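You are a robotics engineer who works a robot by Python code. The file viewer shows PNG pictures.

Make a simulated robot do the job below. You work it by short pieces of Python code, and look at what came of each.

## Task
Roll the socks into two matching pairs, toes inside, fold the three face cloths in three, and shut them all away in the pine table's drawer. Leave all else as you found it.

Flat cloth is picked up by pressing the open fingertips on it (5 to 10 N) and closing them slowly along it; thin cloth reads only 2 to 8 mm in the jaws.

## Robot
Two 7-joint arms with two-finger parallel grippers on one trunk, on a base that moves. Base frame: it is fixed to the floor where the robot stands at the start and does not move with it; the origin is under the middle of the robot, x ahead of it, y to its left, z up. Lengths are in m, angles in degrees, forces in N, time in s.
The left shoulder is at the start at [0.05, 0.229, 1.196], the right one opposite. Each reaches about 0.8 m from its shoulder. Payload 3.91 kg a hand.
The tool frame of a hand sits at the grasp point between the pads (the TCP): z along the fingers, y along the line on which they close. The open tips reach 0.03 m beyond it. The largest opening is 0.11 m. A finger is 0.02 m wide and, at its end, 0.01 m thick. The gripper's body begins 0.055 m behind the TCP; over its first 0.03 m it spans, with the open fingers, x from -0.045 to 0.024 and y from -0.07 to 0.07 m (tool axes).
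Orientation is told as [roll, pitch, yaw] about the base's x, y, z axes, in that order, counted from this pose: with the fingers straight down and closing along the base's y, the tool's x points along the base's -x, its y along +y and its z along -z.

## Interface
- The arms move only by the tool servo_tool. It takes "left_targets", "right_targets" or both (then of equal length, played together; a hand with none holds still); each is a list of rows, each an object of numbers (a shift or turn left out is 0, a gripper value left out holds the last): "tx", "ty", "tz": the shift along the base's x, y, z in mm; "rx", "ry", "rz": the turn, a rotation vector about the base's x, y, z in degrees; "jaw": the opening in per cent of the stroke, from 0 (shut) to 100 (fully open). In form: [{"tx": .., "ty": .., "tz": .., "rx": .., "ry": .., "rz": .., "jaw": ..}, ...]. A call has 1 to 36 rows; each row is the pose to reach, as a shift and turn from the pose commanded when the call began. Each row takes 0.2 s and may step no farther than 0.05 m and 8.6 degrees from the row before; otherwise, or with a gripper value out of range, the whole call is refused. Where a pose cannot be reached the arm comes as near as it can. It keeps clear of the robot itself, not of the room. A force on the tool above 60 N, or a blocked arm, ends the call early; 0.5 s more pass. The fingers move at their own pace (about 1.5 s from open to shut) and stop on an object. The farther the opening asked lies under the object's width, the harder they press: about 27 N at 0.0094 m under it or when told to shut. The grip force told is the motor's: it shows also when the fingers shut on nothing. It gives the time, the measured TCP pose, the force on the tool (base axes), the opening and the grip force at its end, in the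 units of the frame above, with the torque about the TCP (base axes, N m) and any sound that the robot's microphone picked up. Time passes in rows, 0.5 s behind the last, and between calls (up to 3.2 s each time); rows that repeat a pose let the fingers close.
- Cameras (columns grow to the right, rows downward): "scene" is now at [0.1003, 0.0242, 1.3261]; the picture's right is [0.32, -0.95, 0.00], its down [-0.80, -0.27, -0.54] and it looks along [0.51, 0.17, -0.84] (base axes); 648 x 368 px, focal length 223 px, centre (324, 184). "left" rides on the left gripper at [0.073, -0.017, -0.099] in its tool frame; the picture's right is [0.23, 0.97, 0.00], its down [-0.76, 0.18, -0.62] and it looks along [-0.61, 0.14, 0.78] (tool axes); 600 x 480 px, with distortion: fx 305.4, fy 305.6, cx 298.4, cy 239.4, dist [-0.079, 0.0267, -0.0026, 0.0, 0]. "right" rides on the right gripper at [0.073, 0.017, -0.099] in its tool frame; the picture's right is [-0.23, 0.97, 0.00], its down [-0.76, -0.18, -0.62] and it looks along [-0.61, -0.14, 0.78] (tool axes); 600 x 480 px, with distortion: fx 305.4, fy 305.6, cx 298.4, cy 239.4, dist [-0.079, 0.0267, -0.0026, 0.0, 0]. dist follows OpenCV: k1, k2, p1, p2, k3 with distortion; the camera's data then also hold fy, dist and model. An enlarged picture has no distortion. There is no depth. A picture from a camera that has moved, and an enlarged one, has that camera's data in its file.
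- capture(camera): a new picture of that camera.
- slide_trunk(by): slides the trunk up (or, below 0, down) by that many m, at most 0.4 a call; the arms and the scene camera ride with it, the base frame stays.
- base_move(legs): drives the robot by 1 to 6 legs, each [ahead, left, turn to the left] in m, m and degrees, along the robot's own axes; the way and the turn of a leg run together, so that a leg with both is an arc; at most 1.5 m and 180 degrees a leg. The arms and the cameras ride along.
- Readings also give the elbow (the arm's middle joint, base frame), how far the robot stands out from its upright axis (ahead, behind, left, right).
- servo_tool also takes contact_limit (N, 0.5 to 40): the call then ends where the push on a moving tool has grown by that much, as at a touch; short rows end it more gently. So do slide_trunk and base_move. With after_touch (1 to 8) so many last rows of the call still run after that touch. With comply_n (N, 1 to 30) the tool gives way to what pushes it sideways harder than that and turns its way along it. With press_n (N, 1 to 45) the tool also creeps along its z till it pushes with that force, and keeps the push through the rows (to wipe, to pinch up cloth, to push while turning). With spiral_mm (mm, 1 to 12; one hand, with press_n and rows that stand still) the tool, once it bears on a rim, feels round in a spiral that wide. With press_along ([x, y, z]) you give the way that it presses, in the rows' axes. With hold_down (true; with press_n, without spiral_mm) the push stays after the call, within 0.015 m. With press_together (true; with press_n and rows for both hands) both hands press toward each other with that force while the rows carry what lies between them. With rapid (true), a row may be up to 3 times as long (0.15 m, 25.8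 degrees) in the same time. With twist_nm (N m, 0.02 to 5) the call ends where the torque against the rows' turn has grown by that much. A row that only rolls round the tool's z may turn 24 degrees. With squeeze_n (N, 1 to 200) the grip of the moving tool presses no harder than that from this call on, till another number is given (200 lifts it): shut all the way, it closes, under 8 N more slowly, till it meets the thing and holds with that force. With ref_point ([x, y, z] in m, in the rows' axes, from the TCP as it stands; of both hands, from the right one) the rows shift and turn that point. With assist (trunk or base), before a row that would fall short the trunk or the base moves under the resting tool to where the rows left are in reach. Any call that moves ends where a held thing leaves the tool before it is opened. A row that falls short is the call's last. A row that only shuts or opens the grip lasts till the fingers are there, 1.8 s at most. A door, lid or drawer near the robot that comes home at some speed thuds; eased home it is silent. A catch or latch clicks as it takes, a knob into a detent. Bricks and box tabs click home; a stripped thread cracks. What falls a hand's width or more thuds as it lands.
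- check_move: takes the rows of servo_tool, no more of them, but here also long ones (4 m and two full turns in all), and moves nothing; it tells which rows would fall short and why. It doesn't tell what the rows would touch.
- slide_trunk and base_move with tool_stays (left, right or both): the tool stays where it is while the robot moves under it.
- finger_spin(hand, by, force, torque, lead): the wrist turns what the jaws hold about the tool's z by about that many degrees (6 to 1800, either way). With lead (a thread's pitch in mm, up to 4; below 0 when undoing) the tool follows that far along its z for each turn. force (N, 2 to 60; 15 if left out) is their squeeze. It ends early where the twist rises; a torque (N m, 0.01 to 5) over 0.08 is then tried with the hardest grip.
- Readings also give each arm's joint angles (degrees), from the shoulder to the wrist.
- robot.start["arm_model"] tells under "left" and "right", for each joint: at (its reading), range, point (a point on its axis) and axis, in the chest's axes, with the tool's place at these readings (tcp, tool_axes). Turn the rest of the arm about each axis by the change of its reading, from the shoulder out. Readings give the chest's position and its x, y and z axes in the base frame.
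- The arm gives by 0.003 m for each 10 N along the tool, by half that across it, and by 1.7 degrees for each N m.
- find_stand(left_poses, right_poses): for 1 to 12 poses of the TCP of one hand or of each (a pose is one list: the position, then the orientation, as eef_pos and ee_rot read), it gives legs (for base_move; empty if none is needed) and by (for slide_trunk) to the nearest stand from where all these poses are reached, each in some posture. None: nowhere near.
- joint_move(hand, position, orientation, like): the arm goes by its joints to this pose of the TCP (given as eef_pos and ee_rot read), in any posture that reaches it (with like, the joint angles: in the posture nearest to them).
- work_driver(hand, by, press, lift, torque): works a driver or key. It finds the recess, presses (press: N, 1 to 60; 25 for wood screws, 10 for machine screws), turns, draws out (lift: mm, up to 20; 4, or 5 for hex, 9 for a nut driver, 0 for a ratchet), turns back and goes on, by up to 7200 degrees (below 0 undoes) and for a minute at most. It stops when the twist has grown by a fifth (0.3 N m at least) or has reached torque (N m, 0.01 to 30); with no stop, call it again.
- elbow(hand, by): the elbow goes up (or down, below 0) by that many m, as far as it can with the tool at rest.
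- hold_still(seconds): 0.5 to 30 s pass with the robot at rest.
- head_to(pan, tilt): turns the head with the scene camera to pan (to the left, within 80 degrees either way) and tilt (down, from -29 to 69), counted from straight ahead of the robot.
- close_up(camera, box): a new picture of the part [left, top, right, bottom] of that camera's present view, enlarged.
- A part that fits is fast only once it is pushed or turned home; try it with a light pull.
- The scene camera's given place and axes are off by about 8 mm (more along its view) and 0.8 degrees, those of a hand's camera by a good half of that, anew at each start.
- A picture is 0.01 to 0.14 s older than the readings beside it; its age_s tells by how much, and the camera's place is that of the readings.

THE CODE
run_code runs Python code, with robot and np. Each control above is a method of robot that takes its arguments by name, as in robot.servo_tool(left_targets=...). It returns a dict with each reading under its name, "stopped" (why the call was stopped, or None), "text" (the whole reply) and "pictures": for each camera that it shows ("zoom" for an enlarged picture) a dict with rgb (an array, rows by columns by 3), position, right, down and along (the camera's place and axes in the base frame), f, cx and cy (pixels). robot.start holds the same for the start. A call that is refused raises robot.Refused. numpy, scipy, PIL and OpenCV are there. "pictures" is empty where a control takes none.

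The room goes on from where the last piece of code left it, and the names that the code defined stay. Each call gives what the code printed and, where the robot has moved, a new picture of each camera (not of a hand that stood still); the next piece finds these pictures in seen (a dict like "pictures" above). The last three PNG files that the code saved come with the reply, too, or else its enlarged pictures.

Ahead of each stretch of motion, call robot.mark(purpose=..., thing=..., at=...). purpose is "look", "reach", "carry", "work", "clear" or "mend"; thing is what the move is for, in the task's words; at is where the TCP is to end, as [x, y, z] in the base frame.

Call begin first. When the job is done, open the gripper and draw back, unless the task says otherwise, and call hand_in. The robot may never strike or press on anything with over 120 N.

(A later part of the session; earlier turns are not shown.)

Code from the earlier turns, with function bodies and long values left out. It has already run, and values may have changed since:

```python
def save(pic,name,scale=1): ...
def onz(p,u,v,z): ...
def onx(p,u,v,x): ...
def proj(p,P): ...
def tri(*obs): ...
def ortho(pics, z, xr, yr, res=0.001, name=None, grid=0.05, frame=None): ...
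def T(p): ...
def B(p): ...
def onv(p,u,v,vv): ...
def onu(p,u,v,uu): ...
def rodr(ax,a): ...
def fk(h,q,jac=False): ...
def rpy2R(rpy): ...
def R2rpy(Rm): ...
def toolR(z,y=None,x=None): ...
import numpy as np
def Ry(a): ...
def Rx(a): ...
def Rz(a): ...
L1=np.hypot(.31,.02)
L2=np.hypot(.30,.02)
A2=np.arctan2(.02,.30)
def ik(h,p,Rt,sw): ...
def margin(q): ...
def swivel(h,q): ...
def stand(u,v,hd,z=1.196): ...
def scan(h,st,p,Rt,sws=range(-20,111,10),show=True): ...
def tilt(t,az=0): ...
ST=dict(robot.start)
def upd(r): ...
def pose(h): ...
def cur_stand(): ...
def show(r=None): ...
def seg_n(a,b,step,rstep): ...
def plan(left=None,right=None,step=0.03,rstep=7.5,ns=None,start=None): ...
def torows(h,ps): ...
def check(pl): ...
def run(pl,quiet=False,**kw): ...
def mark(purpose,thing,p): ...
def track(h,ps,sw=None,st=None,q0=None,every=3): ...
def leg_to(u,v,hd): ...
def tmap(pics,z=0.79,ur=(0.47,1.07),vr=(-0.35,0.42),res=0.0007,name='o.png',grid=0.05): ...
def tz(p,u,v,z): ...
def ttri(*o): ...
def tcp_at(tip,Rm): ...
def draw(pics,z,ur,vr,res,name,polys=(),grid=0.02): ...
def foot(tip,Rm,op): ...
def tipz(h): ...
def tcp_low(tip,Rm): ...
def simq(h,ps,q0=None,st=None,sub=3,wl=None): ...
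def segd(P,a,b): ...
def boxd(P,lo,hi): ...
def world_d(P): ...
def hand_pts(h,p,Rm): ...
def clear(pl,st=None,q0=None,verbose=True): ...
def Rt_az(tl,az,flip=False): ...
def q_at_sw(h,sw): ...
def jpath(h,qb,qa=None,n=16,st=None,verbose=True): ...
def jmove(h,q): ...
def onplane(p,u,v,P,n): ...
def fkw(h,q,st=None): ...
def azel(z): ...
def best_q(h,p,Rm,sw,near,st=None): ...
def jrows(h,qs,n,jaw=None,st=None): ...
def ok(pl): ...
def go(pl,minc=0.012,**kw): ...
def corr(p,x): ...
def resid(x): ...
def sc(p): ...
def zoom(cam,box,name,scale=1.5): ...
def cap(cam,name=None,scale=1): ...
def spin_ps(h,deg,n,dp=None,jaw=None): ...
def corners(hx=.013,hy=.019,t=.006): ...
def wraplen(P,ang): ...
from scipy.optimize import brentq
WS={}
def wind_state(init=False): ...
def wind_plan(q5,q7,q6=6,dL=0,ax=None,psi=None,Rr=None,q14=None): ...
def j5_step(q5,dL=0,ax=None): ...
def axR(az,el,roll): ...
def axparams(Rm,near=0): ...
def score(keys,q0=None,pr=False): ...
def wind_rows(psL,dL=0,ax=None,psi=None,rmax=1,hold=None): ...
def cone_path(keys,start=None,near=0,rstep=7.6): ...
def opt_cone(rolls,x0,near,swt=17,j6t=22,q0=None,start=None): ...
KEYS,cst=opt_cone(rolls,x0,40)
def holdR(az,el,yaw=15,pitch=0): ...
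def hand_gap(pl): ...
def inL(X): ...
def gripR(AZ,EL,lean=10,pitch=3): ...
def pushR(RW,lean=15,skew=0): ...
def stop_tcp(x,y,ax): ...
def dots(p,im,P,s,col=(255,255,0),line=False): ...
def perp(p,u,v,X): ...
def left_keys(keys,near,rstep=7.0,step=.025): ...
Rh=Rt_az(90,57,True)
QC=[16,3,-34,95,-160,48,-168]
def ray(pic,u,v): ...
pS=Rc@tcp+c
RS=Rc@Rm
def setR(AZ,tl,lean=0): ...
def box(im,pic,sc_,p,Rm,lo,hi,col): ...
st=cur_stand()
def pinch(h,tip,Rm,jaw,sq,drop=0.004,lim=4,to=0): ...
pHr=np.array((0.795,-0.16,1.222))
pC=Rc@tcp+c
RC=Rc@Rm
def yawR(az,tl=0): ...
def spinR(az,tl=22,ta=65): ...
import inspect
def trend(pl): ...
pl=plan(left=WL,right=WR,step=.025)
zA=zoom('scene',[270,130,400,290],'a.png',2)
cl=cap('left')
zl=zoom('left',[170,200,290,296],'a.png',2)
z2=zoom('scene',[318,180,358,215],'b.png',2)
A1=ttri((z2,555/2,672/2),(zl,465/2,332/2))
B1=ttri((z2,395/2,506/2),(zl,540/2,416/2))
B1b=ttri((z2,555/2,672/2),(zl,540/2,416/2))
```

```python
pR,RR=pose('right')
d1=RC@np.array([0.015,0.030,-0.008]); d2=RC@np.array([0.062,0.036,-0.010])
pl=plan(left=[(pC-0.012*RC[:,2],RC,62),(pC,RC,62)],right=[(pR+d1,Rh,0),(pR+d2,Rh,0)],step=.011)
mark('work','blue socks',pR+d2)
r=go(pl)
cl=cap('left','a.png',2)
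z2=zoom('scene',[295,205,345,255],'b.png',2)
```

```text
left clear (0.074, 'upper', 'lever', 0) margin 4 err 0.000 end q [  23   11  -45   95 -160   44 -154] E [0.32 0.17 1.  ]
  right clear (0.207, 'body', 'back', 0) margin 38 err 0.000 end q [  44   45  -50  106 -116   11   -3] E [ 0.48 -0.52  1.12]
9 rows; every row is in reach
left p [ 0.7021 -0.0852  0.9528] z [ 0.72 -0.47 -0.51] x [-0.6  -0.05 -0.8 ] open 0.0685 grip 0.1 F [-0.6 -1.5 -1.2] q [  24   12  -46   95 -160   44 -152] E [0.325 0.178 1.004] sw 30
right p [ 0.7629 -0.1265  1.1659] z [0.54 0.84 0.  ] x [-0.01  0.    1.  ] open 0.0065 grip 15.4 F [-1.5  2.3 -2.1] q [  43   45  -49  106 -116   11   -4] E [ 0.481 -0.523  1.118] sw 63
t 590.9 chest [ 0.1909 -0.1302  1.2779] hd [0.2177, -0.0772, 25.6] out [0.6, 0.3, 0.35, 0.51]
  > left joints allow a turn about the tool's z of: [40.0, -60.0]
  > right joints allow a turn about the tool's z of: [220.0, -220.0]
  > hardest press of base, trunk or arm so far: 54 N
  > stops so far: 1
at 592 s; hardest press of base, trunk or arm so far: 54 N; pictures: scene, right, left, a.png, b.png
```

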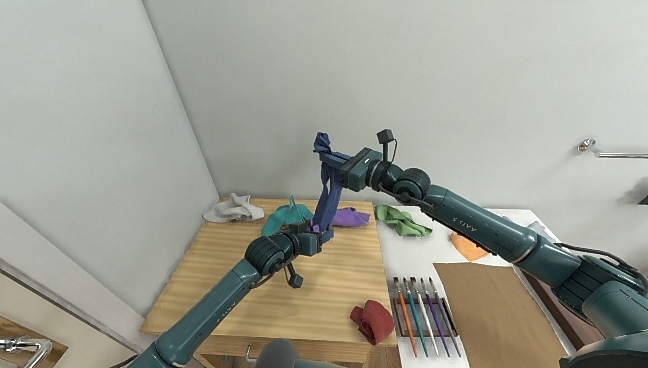

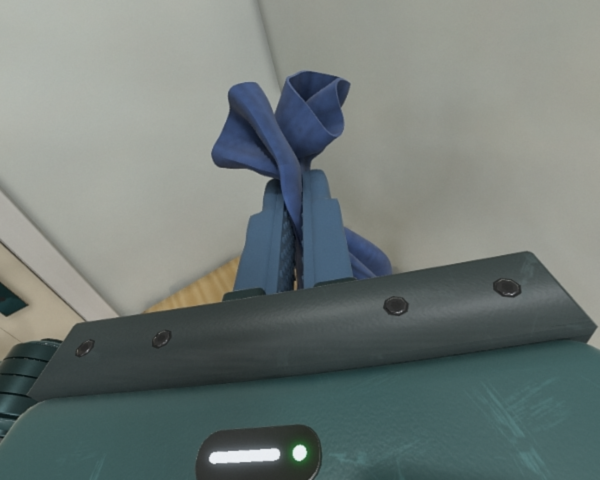

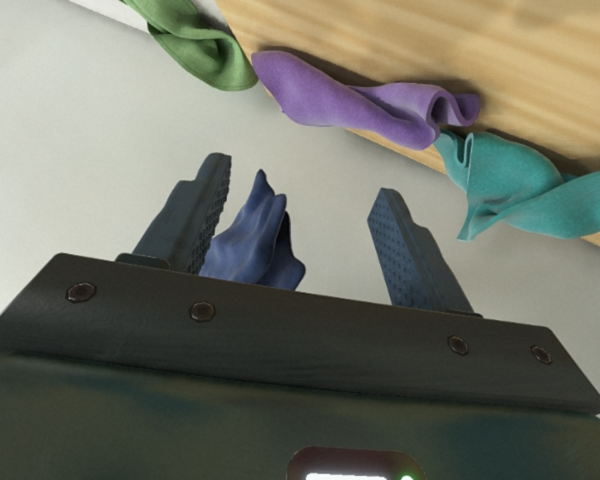

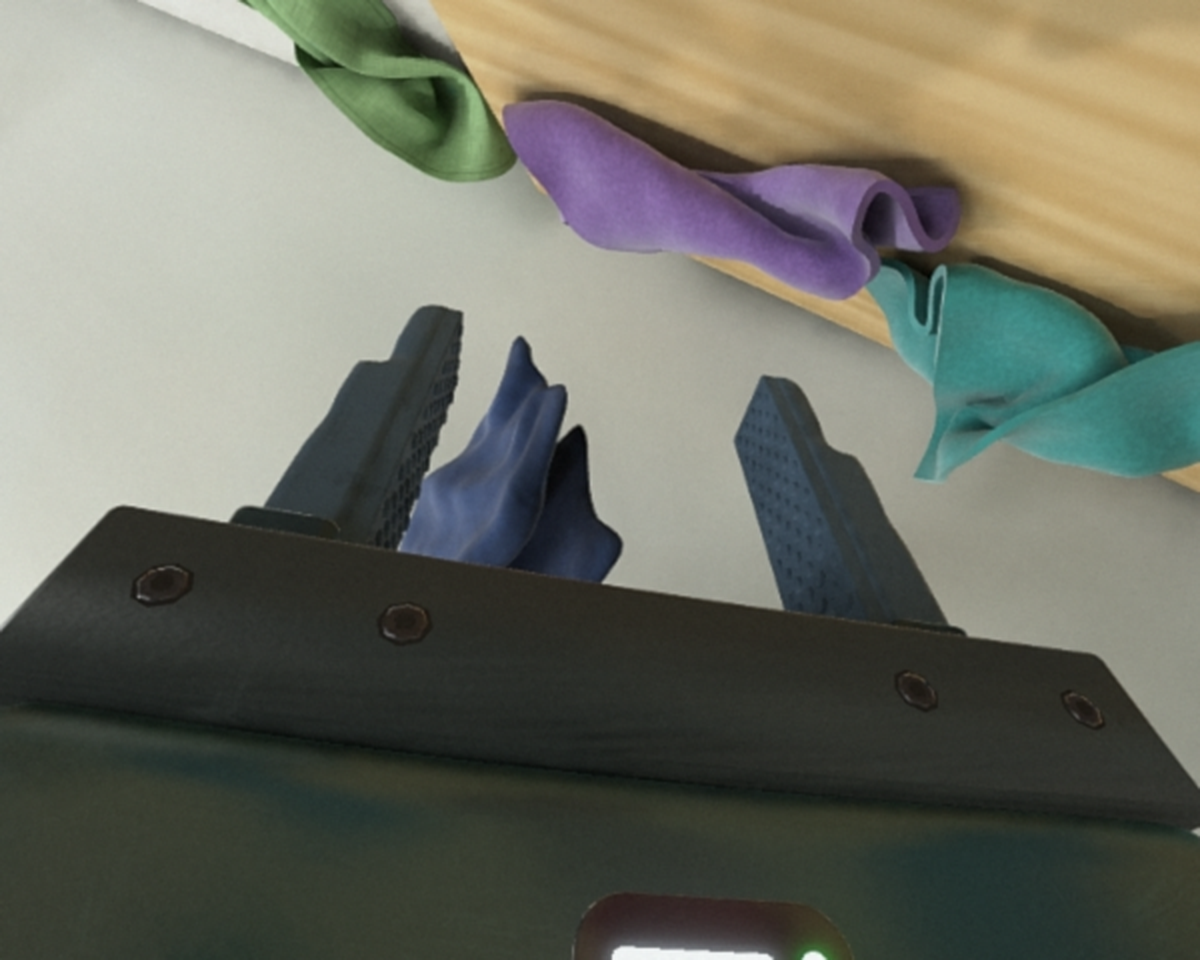

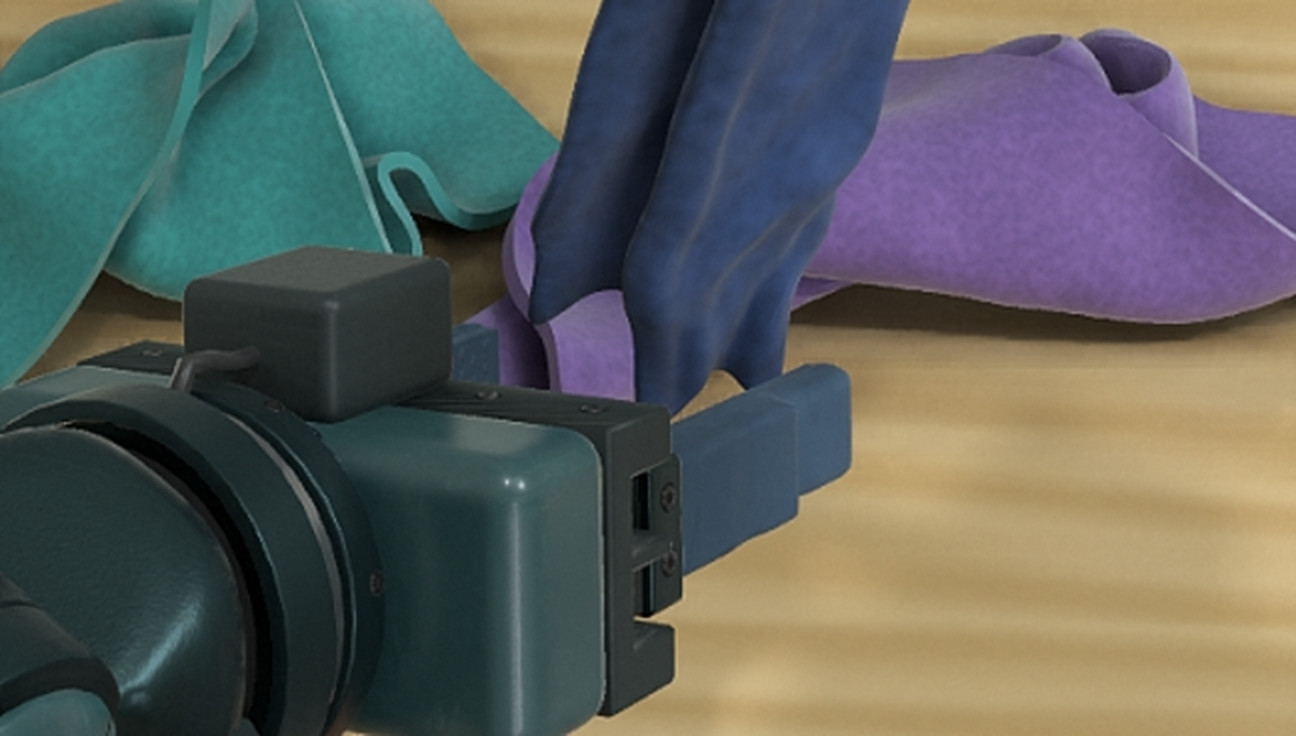

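```python
pL,RL=pose('left'); pR2,_=pose('right'); dR=pR2-pR
def shifted(p,d):
    q=dict(p); q['position']=np.array(p['position'])+B(d); return q
zAs=shifted(zA,dR); zls=shifted(zl,dR)
loc=lambda r:(np.round(RL.T@(r[0]-pL),4),r[1])
print('Bnear',loc(ttri((z2,535/2,322/2),(cl,620/2,545/2))),loc(ttri((zAs,606/2,338/2),(cl,620/2,545/2))))
print('Anear',loc(ttri((zAs,644/2,375/2),(cl,564/2,386/2))),loc(ttri((zAs,644/2,375/2),(cl,564/2,386/2),(zls,465/2,332/2))))
print('Afar',loc(ttri((zAs,683/2,365/2),(cl,520/2,337/2))))
print('Bfar',loc(ttri((zls,540/2,416/2),(cl,580/2,426/2))))
for z in (0.02,0.03,0.04,0.05):
    P=onplane(cl,580/2,426/2,pL+RL[:,2]*z,RL[:,2]); print(z,np.round(RL.T@(P-pL),3))
```

```text
Bnear (array([-0.016 ,  0.0091, -0.004 ]), np.float64(0.0003)) (array([-0.0198,  0.0095,  0.0004]), np.float64(0.0005))
Anear (array([ 0.0052, -0.0077,  0.0199]), np.float64(0.0015)) (array([ 0.0052, -0.0076,  0.0206]), np.float64(0.0016))
Afar (array([ 0.0017, -0.0204,  0.0475]), np.float64(0.0007))
Bfar (array([-0.0082, -0.0027,  0.0288]), np.float64(0.0008))
0.02 [-0.003 -0.003  0.02 ]
0.03 [-0.01  -0.002  0.03 ]
0.04 [-0.016 -0.001  0.04 ]
0.05 [-0.023  0.     0.05 ]
at 592 s; hardest press of base, trunk or arm so far: 54 N; pictures: none, as the robot has not moved
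```

```python
print(axparams(RS),pS)
lv=left_keys([(pS,)+tuple(axparams(RS,40))],20)
path=lv+cone_path(KEYS[:8]+[(-18,26,505)],start=(pS,RS),near=40)
for q0 in (ST['left_joint angles'],QC):
    c,Rc=cur_stand(); o=simq('left',path,q0,(c,Rc),sub=2)
    for i in list(range(0,len(o),8))+[len(o)-1]: print(i,np.round(o[i][0]).astype(int),np.round(o[i][1],2),'err %.4f %.1f'%o[i][3:])
    clear({'left':path},q0={'left':q0})
```

```text
(np.float64(-26.82627781075431), np.float64(3.98218740260851), np.float64(38.9629411224281)) [ 0.7572 -0.0761  1.0119]
0 [  22   11  -44   94 -162   37 -150] [0.32 0.17 1.  ] err 0.0002 0.1
8 [  20    5  -37   82 -147   16 -138] [0.32 0.14 0.99] err 0.0003 0.1
16 [  26   11  -49   82  -88    8 -129] [0.34 0.17 1.01] err 0.0001 0.1
24 [ 25  10 -47  82 -66  15 -94] [0.33 0.17 1.  ] err 0.0000 0.1
32 [ 27  12 -50  82 -41  13 -55] [0.34 0.18 1.01] err 0.0000 0.1
40 [ 26  11 -49  82 -15  16 -22] [0.34 0.17 1.01] err 0.0001 0.1
48 [ 26  11 -49  82  11  20  11] [0.34 0.17 1.01] err 0.0001 0.1
56 [ 27  12 -50  82  35  25  47] [0.34 0.18 1.01] err 0.0001 0.1
64 [ 28  13 -52  82  56  30  85] [0.34 0.18 1.01] err 0.0001 0.1
68 [ 28  13 -53  82  64  32 106] [0.34 0.18 1.01] err 0.0001 0.1
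  left clear (0.076, 'upper', 'lever', 68) margin 2 err 0.001 end q [ 28  13 -53  82  64  32 106] E [0.34 0.18 1.01]
0 [  15    2  -32   94 -159   41 -168] [0.29 0.12 0.98] err 0.0002 0.1
8 [  16   -2  -29   82 -138   21 -157] [0.3  0.1  0.98] err 0.0003 0.1
16 [  14   -6  -24   82 -105   29 -136] [0.3  0.08 0.98] err 0.0001 0.1
24 [  12  -10  -18   82 -100   39  -88] [0.29 0.06 0.98] err 0.0000 0.1
32 [  11  -15  -12   82 -100   44  -33] [0.29 0.03 0.99] err 0.0001 0.1
40 [ 10 -20  -6  82 -94  47  18] [0.29 0.01 1.  ] err 0.0001 0.1
48 [ 10 -21  -5  82 -84  45  69] [0.29 0.   1.  ] err 0.0001 0.1
56 [ 10 -21  -5  82 -73  40 117] [0.29 0.01 1.  ] err 0.0001 0.1
64 [ 10 -20  -7  82 -61  32 164] [0.29 0.01 0.99] err 0.0001 0.1
68 [ 12 -10 -18  82 -28  21 170] [0.29 0.06 0.98] err 0.0001 0.1
  left clear (0.102, 'body', 'table', 8) margin 2 err 0.001 end q [ 12 -10 -18  82 -28  21 170] E [0.29 0.06 0.98]
at 592 s; hardest press of base, trunk or arm so far: 54 N; pictures: none, as the robot has not moved
```

```python
d=RL@np.array([0.034,0.005,0.007])
pl=plan(left=[(pC,RC,62),(pC,RC,35),(pC,RC,13)],right=[(pR2+d,Rh,0),(pR2+d,Rh,0),(pR2+d,Rh,0)],step=.01,ns=[4,3,4])
mark('work','blue socks',pR2+d)
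r=run(pl)
cl=zoom('left',[200,60,420,300],'a.png',2)
z2=zoom('scene',[295,205,345,255],'b.png',2)
```

```text
left p [ 0.7023 -0.0854  0.9519] z [ 0.72 -0.47 -0.52] x [-0.6  -0.03 -0.8 ] open 0.0147 grip 0.1 F [-0.5 -1.4 -1.3] q [  24   12  -47   95 -160   44 -152] E [0.327 0.18  1.005] sw 31
right p [ 0.7491 -0.1267  1.1338] z [ 0.55  0.84 -0.  ] x [0. 0. 1.] open 0.0065 grip 15.8 F [-1.4  2.4 -2.1] q [  37   44  -49  106 -119    8   -5] E [ 0.465 -0.525  1.102] sw 62
t 596.7 chest [ 0.1908 -0.1304  1.2779] hd [0.2177, -0.0772, 25.6] out [0.58, 0.3, 0.35, 0.51]
  > left_mean force: [0.01, -1.59, -1.28]
  > right_mean force: [-2.02, 1.84, -2.1]
  > left joints allow a turn about the tool's z of: [40.0, -60.0]
  > right joints allow a turn about the tool's z of: [220.0, -210.0]
  > hardest press of base, trunk or arm so far: 54 N
  > stops so far: 1
at 597 s; hardest press of base, trunk or arm so far: 54 N; pictures: scene, right, left, a.png, b.png
```

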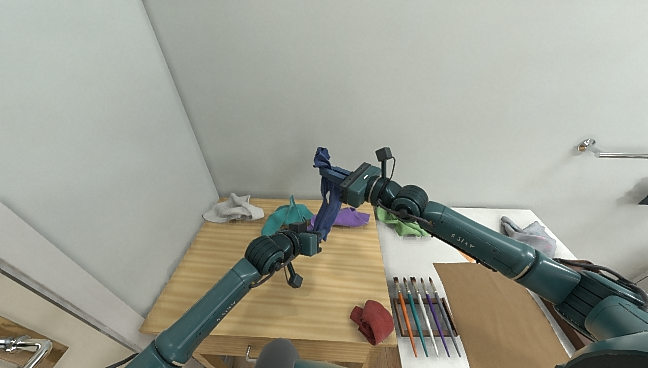

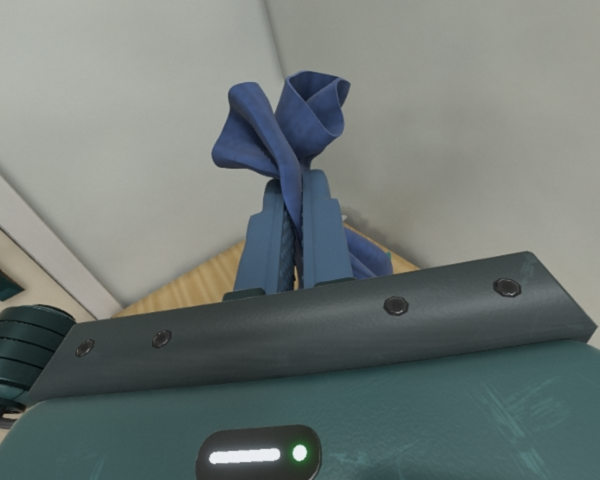

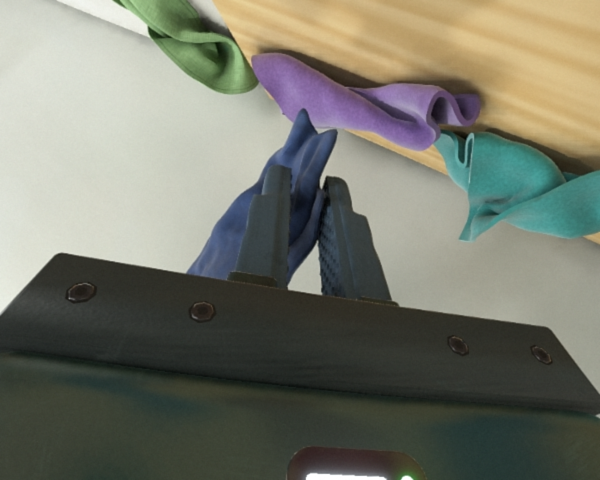

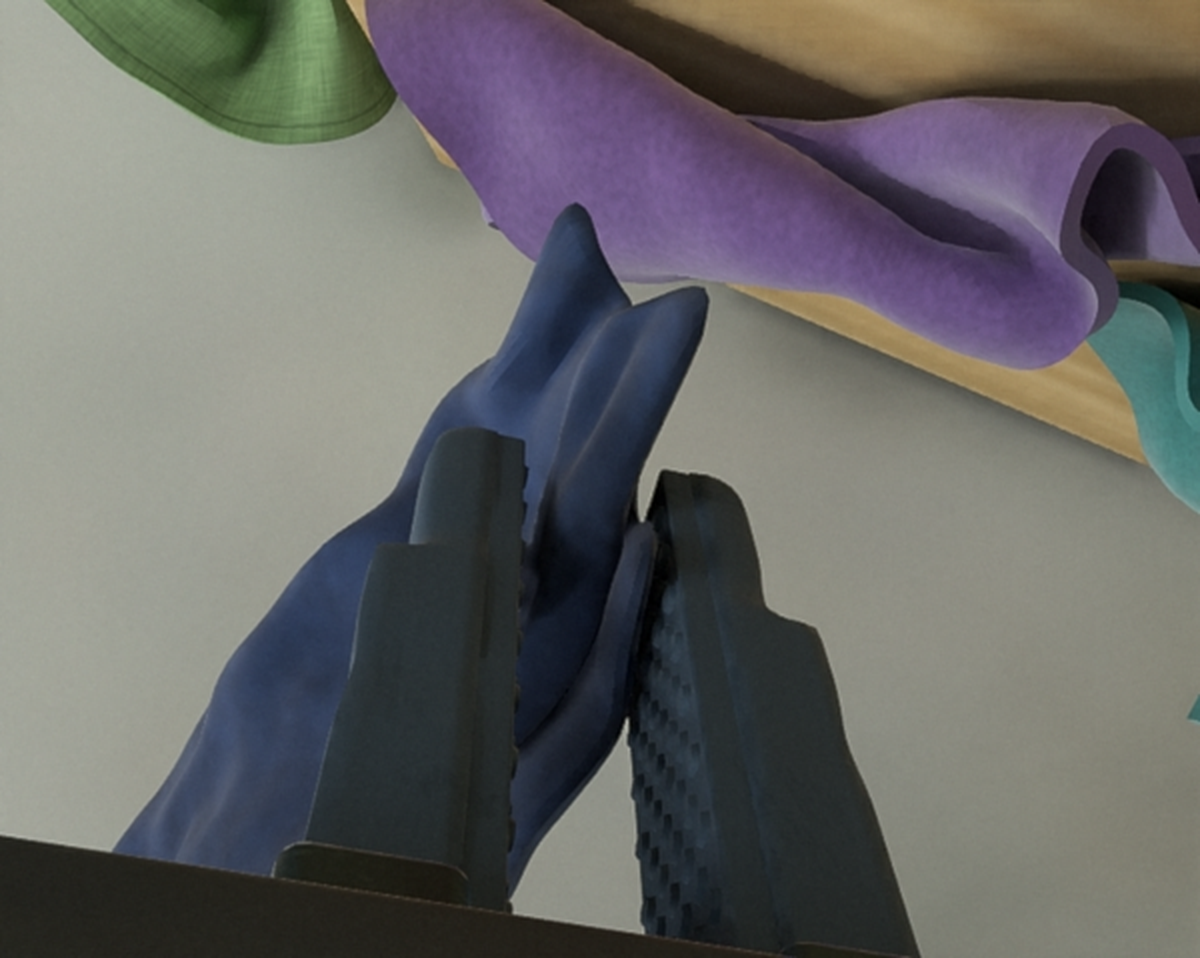

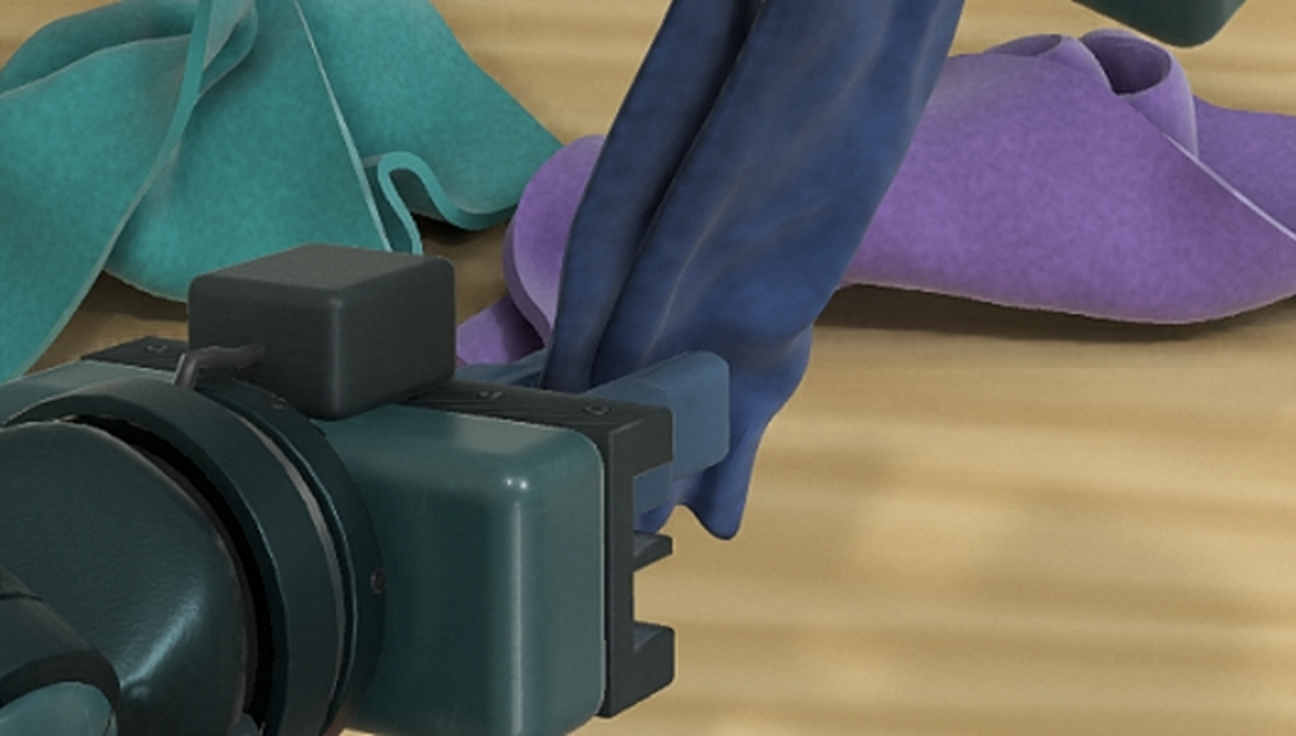

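```python
pL,RL=pose('left')
print('Afar',loc(ttri((z2,730/2,540/2),(cl,577/2,204/2))))
for nm,(x,y),ys in (('Bnear',(640,522),(0.003,0.005,0.007)),('Bedge',(622,720),(0.003,0.005,0.007)),('Anear',(700,288),(0.003,0.006,0.009)),('Aedge',(590,670),(-0.002,0.001,0.003))):
    print(nm,[np.round(RL.T@(onplane(cl,x/2,y/2,pL+RL[:,1]*yy,RL[:,1])-pL),3) for yy in ys])
for nm,(x,y) in (('Bedge',(545,385)),('Aedge',(592,385)),('Aout',(808,360))):
    print(nm,[np.round(RL.T@(onplane(z2,x/2,y/2,pL+RL[:,1]*yy,RL[:,1])-pL),3) for yy in (-0.02,-0.005,0,0.005)])
```

```text
Afar (array([ 0.0362, -0.0056,  0.0448]), np.float64(0.0008))
Bnear [array([0.021, 0.003, 0.001]), array([0.016, 0.005, 0.011]), array([0.011, 0.007, 0.02 ])]
Bedge [array([ 0.012,  0.003, -0.017]), array([ 0.006,  0.005, -0.009]), array([-0.   ,  0.007, -0.002])]
Anear [array([0.042, 0.003, 0.007]), array([0.038, 0.006, 0.022]), array([0.033, 0.009, 0.037])]
Aedge [array([ 0.02 , -0.002, -0.022]), array([ 0.009,  0.001, -0.007]), array([0.002, 0.003, 0.003])]
Bedge [array([-0.017, -0.02 , -0.048]), array([-0.01 , -0.005, -0.024]), array([-0.008,  0.   , -0.016]), array([-0.006,  0.005, -0.009])]
Aedge [array([-0.013, -0.02 , -0.032]), array([-0.007, -0.005, -0.008]), array([-0.004, -0.   ,  0.   ]), array([-0.002,  0.005,  0.008])]
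Aout [array([-0.001, -0.02 ,  0.05 ]), array([ 0.006, -0.005,  0.079]), array([0.009, 0.   , 0.088]), array([0.011, 0.005, 0.098])]
at 597 s; hardest press of base, trunk or arm so far: 54 N; pictures: none, as the robot has not moved
```

```python
r=run(plan(left=[(pC,RC,0),(pC,RC,0)],ns=[2,2]),squeeze_n=22)
wind_state(True)
lv=left_keys([(pS,)+tuple(axparams(RS,40))],20)
pl=wind_rows(lv,dL=.012,ax=.02,psi=0,hold=Rt_az(90,54,True)); hand_gap(pl); clear(pl); print(pl['right'][-1][0], check(pl)['text'])
```

```text
left p [ 0.7015 -0.0854  0.9522] z [ 0.72 -0.47 -0.51] x [-0.6  -0.05 -0.8 ] open 0.0037 grip 27.2 F [-0.4 -1.3 -1.1] q [  24   12  -47   95 -160   43 -151] E [0.325 0.179 1.003] sw 30
right p [ 0.7491 -0.1267  1.1338] z [ 0.55  0.84 -0.  ] x [0. 0. 1.] open 0.0065 grip 15.7 F [-1.5  2.4 -2.2] q [  37   44  -49  106 -119    8   -5] E [ 0.465 -0.525  1.102] sw 62
t 598.0 chest [ 0.1908 -0.1304  1.2779] hd [0.2177, -0.0772, 25.6] out [0.58, 0.3, 0.35, 0.51]
  > left_mean force: [-0.03, -1.51, -1.19]
  > right_mean force: [-1.99, 1.84, -2.05]
  > left joints allow a turn about the tool's z of: [40.0, -60.0]
  > hardest press of base, trunk or arm so far: 54 N
  > stops so far: 1
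wrap 20 deg, L 0.1776, axial -0.040, psi -1, radius 0.188
to wrap 39, radius 0.198
hand gap 0.05 0
  left clear (0.087, 'upper', 'lever', 0) margin 2 err 0.001 end q [  20    5  -38   82 -157    1 -148] E [0.32 0.14 0.99]
  right clear (0.213, 'upper', 'white', 5) margin 29 err 0.000 end q [  39   30  -36  110 -135   29    6] E [ 0.49 -0.46  1.08]
6 rows; every row is in reach
[ 0.7556 -0.0886  1.2108] every row is in reach
at 598 s; hardest press of base, trunk or arm so far: 54 N; pictures: scene, left
```

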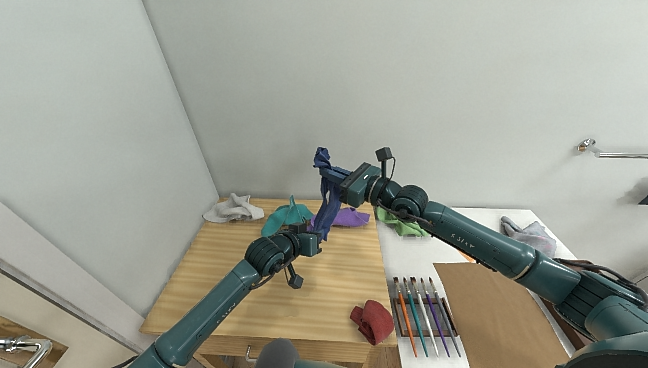

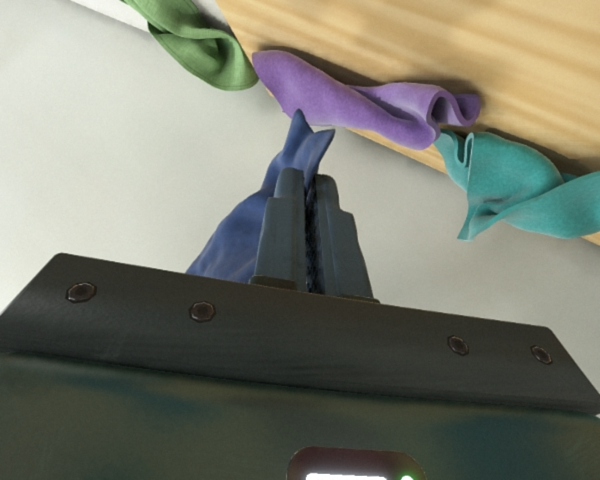

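```python
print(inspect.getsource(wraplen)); print(WS)
def radius_at(L,a):
    a=np.radians(a); e=-np.array([np.cos(a),np.sin(a)])
    try: return round(brentq(lambda r:wraplen(e*r,a)-L,.034,.4),3)
    except Exception: return None
L=WS['L']
for a,dl in ((39,.012),(160,.024),(280,.026),(340,.024),(400,.026),(460,.027),(490,.03),(520,.032),(563,.034)):
    print(a,radius_at(L+dl,a),radius_at(L+dl+.02,a))
st=cur_stand(); scan('left',st,pC,RC,range(10,32,4))
```

```text
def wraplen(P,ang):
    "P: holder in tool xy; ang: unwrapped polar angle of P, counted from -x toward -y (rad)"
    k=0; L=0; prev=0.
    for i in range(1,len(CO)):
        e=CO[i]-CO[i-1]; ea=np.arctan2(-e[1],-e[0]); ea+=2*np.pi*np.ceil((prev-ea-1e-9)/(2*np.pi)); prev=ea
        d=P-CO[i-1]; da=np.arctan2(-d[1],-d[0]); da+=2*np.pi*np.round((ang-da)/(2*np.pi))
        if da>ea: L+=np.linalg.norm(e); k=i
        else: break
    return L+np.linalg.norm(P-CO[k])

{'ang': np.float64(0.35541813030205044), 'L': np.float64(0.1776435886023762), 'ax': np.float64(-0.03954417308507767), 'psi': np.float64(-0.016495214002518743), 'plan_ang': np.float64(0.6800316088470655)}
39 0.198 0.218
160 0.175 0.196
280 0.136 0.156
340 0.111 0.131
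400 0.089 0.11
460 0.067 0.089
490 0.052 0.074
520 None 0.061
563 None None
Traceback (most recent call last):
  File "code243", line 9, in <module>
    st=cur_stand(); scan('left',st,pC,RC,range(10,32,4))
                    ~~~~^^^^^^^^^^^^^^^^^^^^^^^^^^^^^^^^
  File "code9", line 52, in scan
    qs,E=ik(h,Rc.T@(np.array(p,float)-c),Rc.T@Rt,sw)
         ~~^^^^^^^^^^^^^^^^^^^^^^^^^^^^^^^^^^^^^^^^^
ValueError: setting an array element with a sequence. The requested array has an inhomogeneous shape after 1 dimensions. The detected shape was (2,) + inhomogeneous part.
at 598 s; hardest press of base, trunk or arm so far: 54 N; pictures: none, as the robot has not moved
```

```python
print(ik, type(pC), pC, type(st), len(st))
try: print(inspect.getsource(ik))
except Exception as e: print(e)
```

```text
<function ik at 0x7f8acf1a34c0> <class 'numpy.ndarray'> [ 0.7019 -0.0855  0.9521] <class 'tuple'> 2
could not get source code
at 598 s; hardest press of base, trunk or arm so far: 54 N; pictures: none, as the robot has not moved
```

```python
import traceback
import types
print(L1,L2,np.degrees(A2))
q=np.array(ST['left_joint angles'],float); tcp,Rm_,pts_=fk('left',q)
from scipy.optimize import minimize_scalar
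def err(a):
    global A1
    A1=a; qs,E=ik('left',tcp,Rm_,swivel('left',q)); return min(np.linalg.norm(x-q) for x in qs)
res=minimize_scalar(err,bounds=(-.3,.3),method='bounded',options=dict(xatol=1e-8)); A1=np.float64(res.x); print(np.degrees(A1),res.fun, np.sin(A1)*L1, np.sin(A2)*L2)
def names(co):
    s=set(co.co_names)
    for k in co.co_consts:
        if isinstance(k,types.CodeType): s|=names(k)
    return s
PROT=sorted({n for f in list(globals().values()) if isinstance(f,types.FunctionType) and f.__globals__ is globals() for n in names(f.__code__) if n in globals() and not isinstance(globals()[n],(types.FunctionType,types.ModuleType))})
print([(n,type(globals()[n]).__name__) for n in PROT])
scan('left',cur_stand(),pC,RC,range(10,32,4));
```

```text
0.31064449134018135 0.30066592756745814 3.8140748342903543
3.7089203713171752 0.014987881905760815 0.020094869213907483 0.019999999999999997
[('A1', 'float64'), ('A2', 'float64'), ('AM', 'dict'), ('AX', 'dict'), ('CO', 'ndarray'), ('JAW', 'dict'), ('L1', 'float64'), ('L2', 'float64'), ('LIM', 'ndarray'), ('LOG', 'list'), ('MIR', 'ndarray'), ('OP', 'float'), ('PT', 'dict'), ('R0', 'ndarray'), ('RL', 'ndarray'), ('RP', 'ndarray'), ('RT', 'ndarray'), ('RmL', 'ndarray'), ('Rm_', 'ndarray'), ('Rot', 'type'), ('ST', 'dict'), ('WS', 'dict'), ('XS', 'ndarray'), ('obs', 'list'), ('pL', 'ndarray'), ('q', 'ndarray'), ('robot', 'Robot'), ('tcp', 'ndarray'), ('x', 'int')]
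   10 [ 15   1 -32  95  20 -49   9] m24 E [0.29 0.12 0.98]
   10 [  15    1  -32   95 -160   49 -171] m1 E [0.29 0.12 0.98]
   14 [ 16   3 -35  95  20 -48  13] m26 E [0.3  0.13 0.98]
   14 [  16    3  -35   95 -160   48 -167] m4 E [0.3  0.13 0.98]
   18 [ 18   6 -37  95  20 -47  17] m29 E [0.31 0.14 0.99]
   18 [  18    6  -37   95 -160   47 -163] m4 E [0.31 0.14 0.99]
   22 [ 20   8 -40  95  20 -46  20] m31 E [0.31 0.15 0.99]
   22 [  20    8  -40   95 -160   46 -160] m4 E [0.31 0.15 0.99]
   26 [ 22  10 -43  95  20 -45  24] m33 E [0.32 0.17 1.  ]
   26 [  22   10  -43   95 -160   45 -156] m4 E [0.32 0.17 1.  ]
   30 [ 24  12 -47  95  20 -44  28] m35 E [0.33 0.18 1.  ]
   30 [  24   12  -47   95 -160   44 -152] m4 E [0.33 0.18 1.  ]
at 598 s; hardest press of base, trunk or arm so far: 54 N; pictures: none, as the robot has not moved
```

```python
A1=np.arcsin(.02/L1)
mark('work','blue socks',pS)
r=upd(robot.elbow(hand='left',by=-0.017)); show(r)
wind_state(True)
lv=left_keys([(pS,)+tuple(axparams(RS,40))],20)
pl=wind_rows(lv,dL=.012,ax=.02,psi=0,hold=Rt_az(90,54,True)); hand_gap(pl)
r=go(pl)
z2=zoom('scene',[270,120,390,260],'b.png',2)
```

```text
left p [ 0.701  -0.0858  0.951 ] z [ 0.72 -0.46 -0.51] x [-0.6  -0.05 -0.8 ] open 0.0037 grip 26.7 F [-0.8 -1.5 -1.6] q [  19    7  -39   95 -160   46 -161] E [0.308 0.148 0.99 ] sw 20
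right p [ 0.749  -0.1269  1.1336] z [ 0.55  0.84 -0.  ] x [0. 0. 1.] open 0.0065 grip 15.5 F [-1.4  2.3 -2.1] q [  37   44  -49  106 -119    8   -5] E [ 0.465 -0.525  1.102] sw 62
t 598.8 chest [ 0.1908 -0.1306  1.2783] hd [0.2177, -0.0772, 25.6] out [0.58, 0.3, 0.32, 0.51]
  > hardest press of base, trunk or arm so far: 54 N
  > stops so far: 1
wrap 20 deg, L 0.1785, axial -0.040, psi -1, radius 0.189
to wrap 39, radius 0.199
hand gap 0.051 0
  left clear (0.118, 'upper', 'lever', 0) margin 4 err 0.001 end q [  20    5  -38   82 -148    1 -158] E [0.32 0.14 0.99]
  right clear (0.214, 'upper', 'white', 5) margin 29 err 0.000 end q [  39   30  -36  110 -135   29    6] E [ 0.49 -0.46  1.08]
6 rows; every row is in reach
left p [ 0.7579 -0.0756  1.0127] z [ 0.89 -0.45  0.07] x [-0.23 -0.58 -0.78] open 0.0037 grip 27.3 F [-0.7 -1.6 -1.3] q [  20    5  -38   82 -152    1 -154] E [0.317 0.138 0.992] sw 19
right p [ 0.7565 -0.0885  1.2126] z [0.58 0.81 0.  ] x [ 0. -0.  1.] open 0.0065 grip 15.5 F [-1.7  2.  -2. ] q [  40   31  -37  109 -135   29    7] E [ 0.49  -0.463  1.079] sw 45
t 600.6 chest [ 0.191  -0.1305  1.2776] hd [0.2177, -0.0772, 25.6] out [0.6, 0.3, 0.31, 0.45]
  > left joints allow a turn about the tool's z of: [30.0, -130.0]
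  > right joints allow a turn about the tool's z of: [160.0, -220.0]
  > hardest press of base, trunk or arm so far: 54 N
  > stops so far: 1
at 601 s; hardest press of base, trunk or arm so far: 54 N; pictures: scene, right, left, b.png
```

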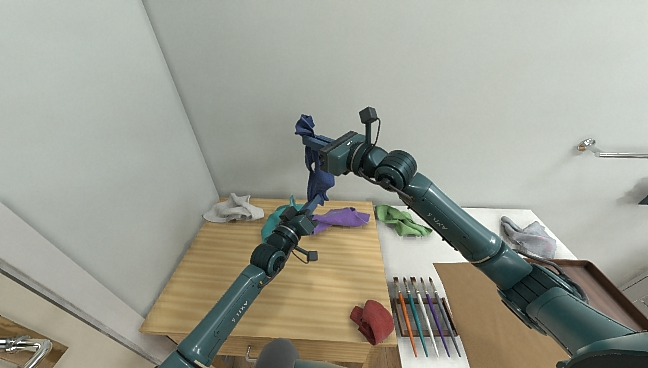

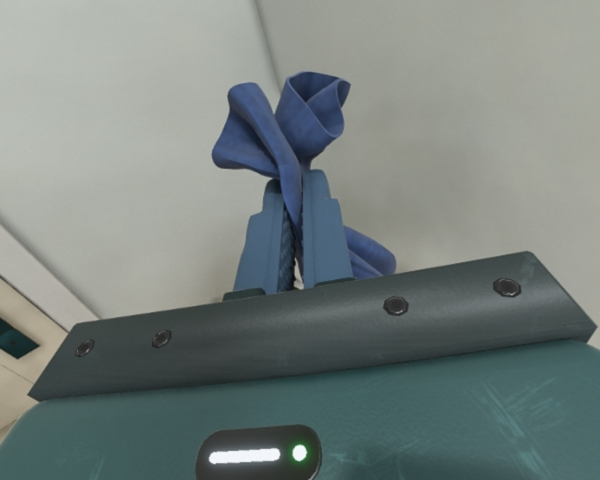

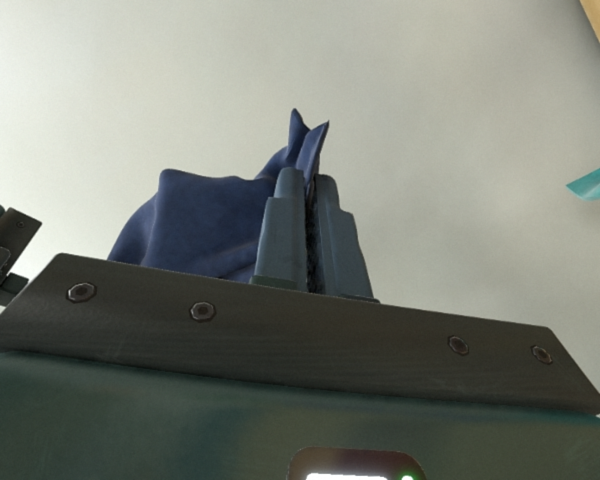

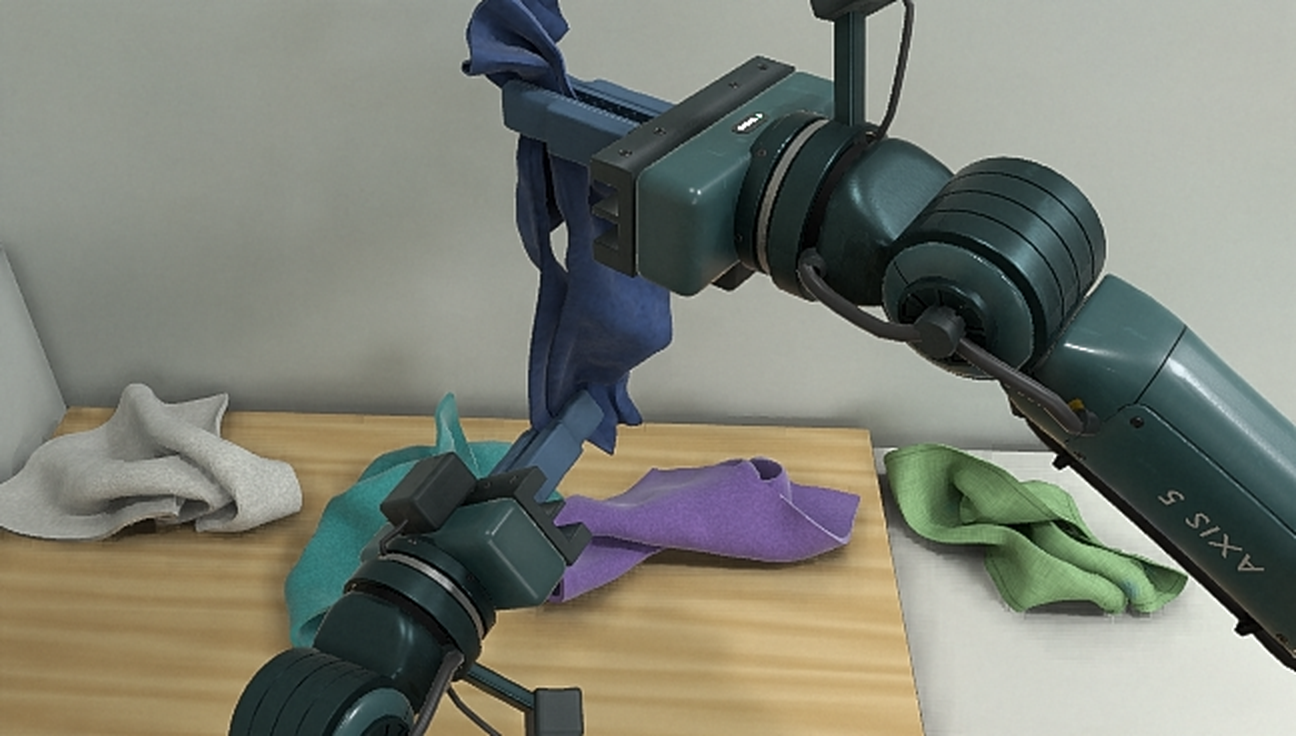

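```python
wind_state()
pl=wind_rows(cone_path(KEYS[:3],near=40),dL=.009,ax=.018,hold=Rt_az(90,52,True)); hand_gap(pl)
mark('work','blue socks',pl['left'][-1][0])
r=go(pl)
z2=zoom('scene',[290,130,410,250],'b.png',2)
```

```text
wrap 39 deg, L 0.1904, axial 0.021, psi 0, radius 0.199
to wrap 160, radius 0.173
hand gap 0.062 12
  left clear (0.102, 'body', 'table', 2) margin 16 err 0.001 end q [  18    3  -34   82  -86   25 -100] E [0.31 0.13 0.99]
  right clear (0.206, 'upper', 'white', 16) margin 23 err 0.000 end q [  25   42  -29  121 -136   24    8] E [ 0.43 -0.52  1.07]
17 rows; every row is in reach
Traceback (most recent call last):
  File "code248", line 4, in <module>
    r=go(pl)
  File "code36", line 14, in go
    return run(pl,**kw)
  File "code10", line 62, in run
    r=upd(robot.servo_tool(**{h+'_targets':torows(h,ps[i:i+k]) for h,ps in pl.items()},**kw))
          ~~~~~~~~~~~~~~~~^^^^^^^^^^^^^^^^^^^^^^^^^^^^^^^^^^^^^^^^^^^^^^^^^^^^^^^^^^^^^^^^^^
Refused: row 1 steps farther than a row can; nothing moved
at 601 s; hardest press of base, trunk or arm so far: 54 N; pictures: scene
```

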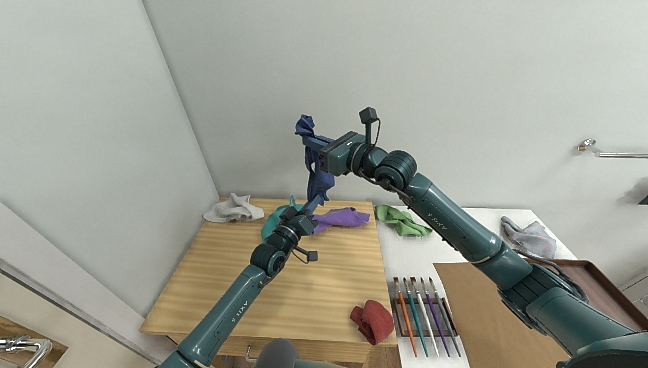

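```python
pl=wind_rows(cone_path(KEYS[:3],near=40,rstep=6.5),dL=.009,ax=.018,hold=Rt_az(90,52,True)); hand_gap(pl)
r=go(pl)
z2=zoom('scene',[290,130,410,250],'b.png',2)
```

```text
to wrap 160, radius 0.173
hand gap 0.062 15
  left clear (0.102, 'body', 'table', 3) margin 15 err 0.001 end q [  18    3  -35   82  -86   25 -100] E [0.31 0.13 0.99]
  right clear (0.206, 'upper', 'white', 19) margin 23 err 0.000 end q [  25   42  -29  121 -136   24    8] E [ 0.43 -0.52  1.07]
20 rows; every row is in reach
left p [ 0.7141 -0.133   1.004 ] z [ 0.67 -0.74  0.03] x [-0.28 -0.21  0.94] open 0.0036 grip 26.9 F [-0.9 -1.5 -1.3] q [  18    2  -33   82  -87   26 -101] E [0.308 0.12  0.987] sw 13
right p [ 0.7155 -0.1517  1.1777] z [0.62 0.79 0.  ] x [-0. -0.  1.] open 0.0065 grip 15.3 F [-0.8  2.  -2.7] q [  24   41  -29  120 -135   24    7] E [ 0.426 -0.521  1.066] sw 49
t 605.5 chest [ 0.191  -0.1303  1.2783] hd [0.2177, -0.0772, 25.6] out [0.55, 0.3, 0.3, 0.5]
  > left joints allow a turn about the tool's z of: [70.0, -360.0]
  > right joints allow a turn about the tool's z of: [160.0, -210.0]
  > hardest press of base, trunk or arm so far: 54 N
  > stops so far: 1
at 605 s; hardest press of base, trunk or arm so far: 54 N; pictures: scene, right, left, b.png
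```

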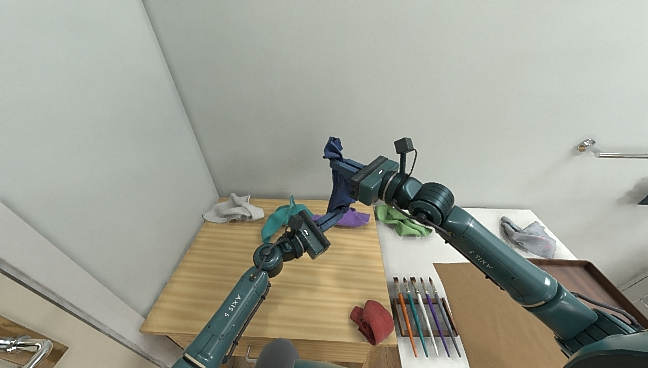

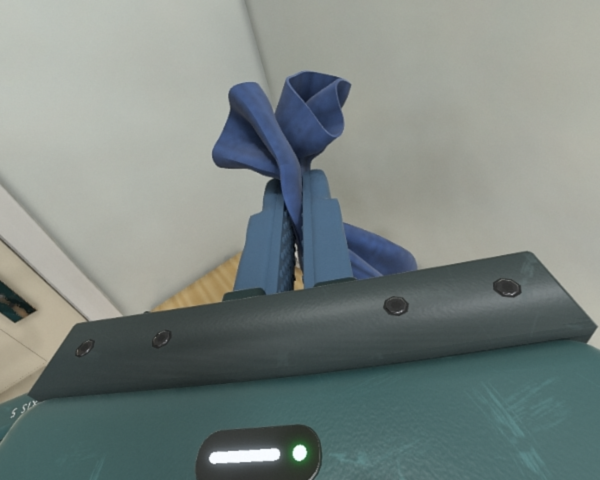

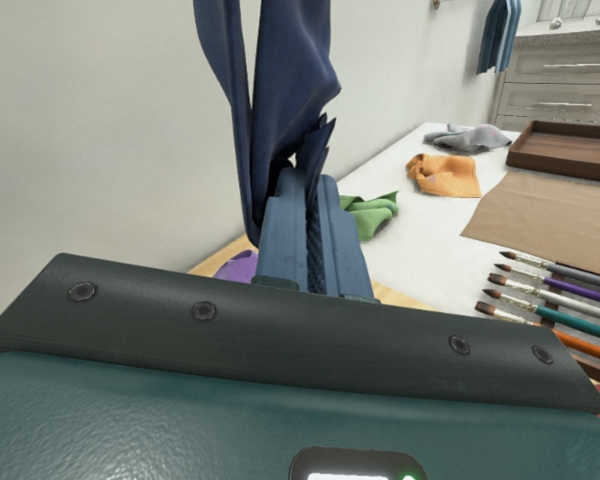

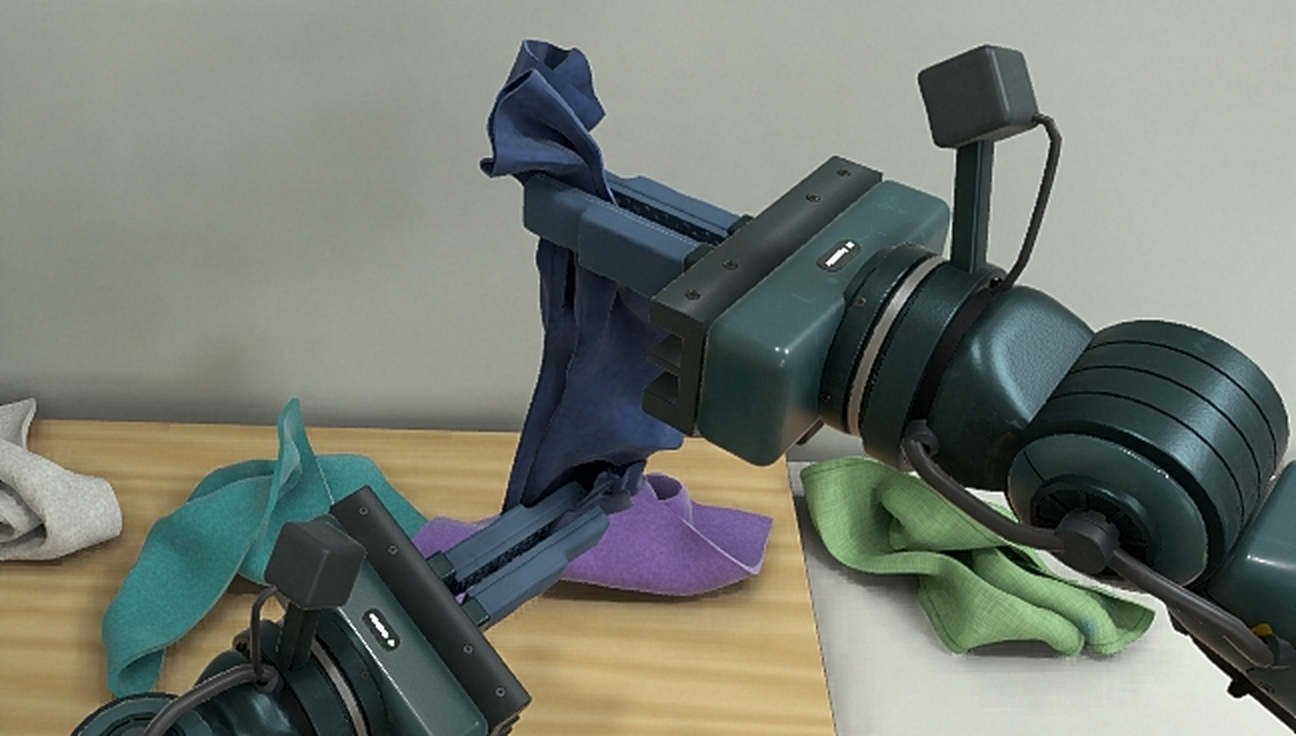

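```python
wind_state()
pl=wind_rows(cone_path(KEYS[3:5],near=160),dL=.003,ax=.010,hold=holdR(-46,8,12)); g=hand_gap(pl)
mark('work','blue socks',pl['left'][-1][0])
if g>0.02: r=go(pl)
z2=zoom('scene',[290,130,410,250],'b.png',2)
```

```text
wrap 160 deg, L 0.1994, axial 0.018, psi -0, radius 0.173
to wrap 280, radius 0.135
hand gap 0.037 13
  left clear (0.124, 'body', 'table', 8) margin 25 err 0.001 end q [ 18   2 -34  82 -62  24  -2] E [0.31 0.12 0.99]
  right clear (0.205, 'upper', 'white', 0) margin 23 err 0.000 end q [  27   41  -35  121 -137   25    1] E [ 0.44 -0.52  1.07]
16 rows; every row is in reach
left p [ 0.715  -0.1266  1.0356] z [ 0.68 -0.71  0.2 ] x [ 0.74  0.66 -0.17] open 0.0036 grip 27.1 F [-1.6 -1.4 -1.3] q [ 18   2 -34  82 -60  23  -4] E [0.31  0.125 0.988] sw 15
right p [ 0.6971 -0.1248  1.1695] z [ 0.56  0.83 -0.03] x [-0.09  0.1   0.99] open 0.0065 grip 15.5 F [-1.1  1.6 -2.3] q [  28   42  -35  121 -137   25    3] E [ 0.438 -0.52   1.074] sw 52
t 609.2 chest [ 0.191  -0.1303  1.278 ] hd [0.2177, -0.0772, 25.6] out [0.54, 0.3, 0.3, 0.5]
  > left joints allow a turn about the tool's z of: [80.0, -270.0]
  > right joints allow a turn about the tool's z of: [160.0, -210.0]
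  > hardest press of base, trunk or arm so far: 54 N
  > stops so far: 1
at 609 s; hardest press of base, trunk or arm so far: 54 N; pictures: scene, right, left, b.png
```

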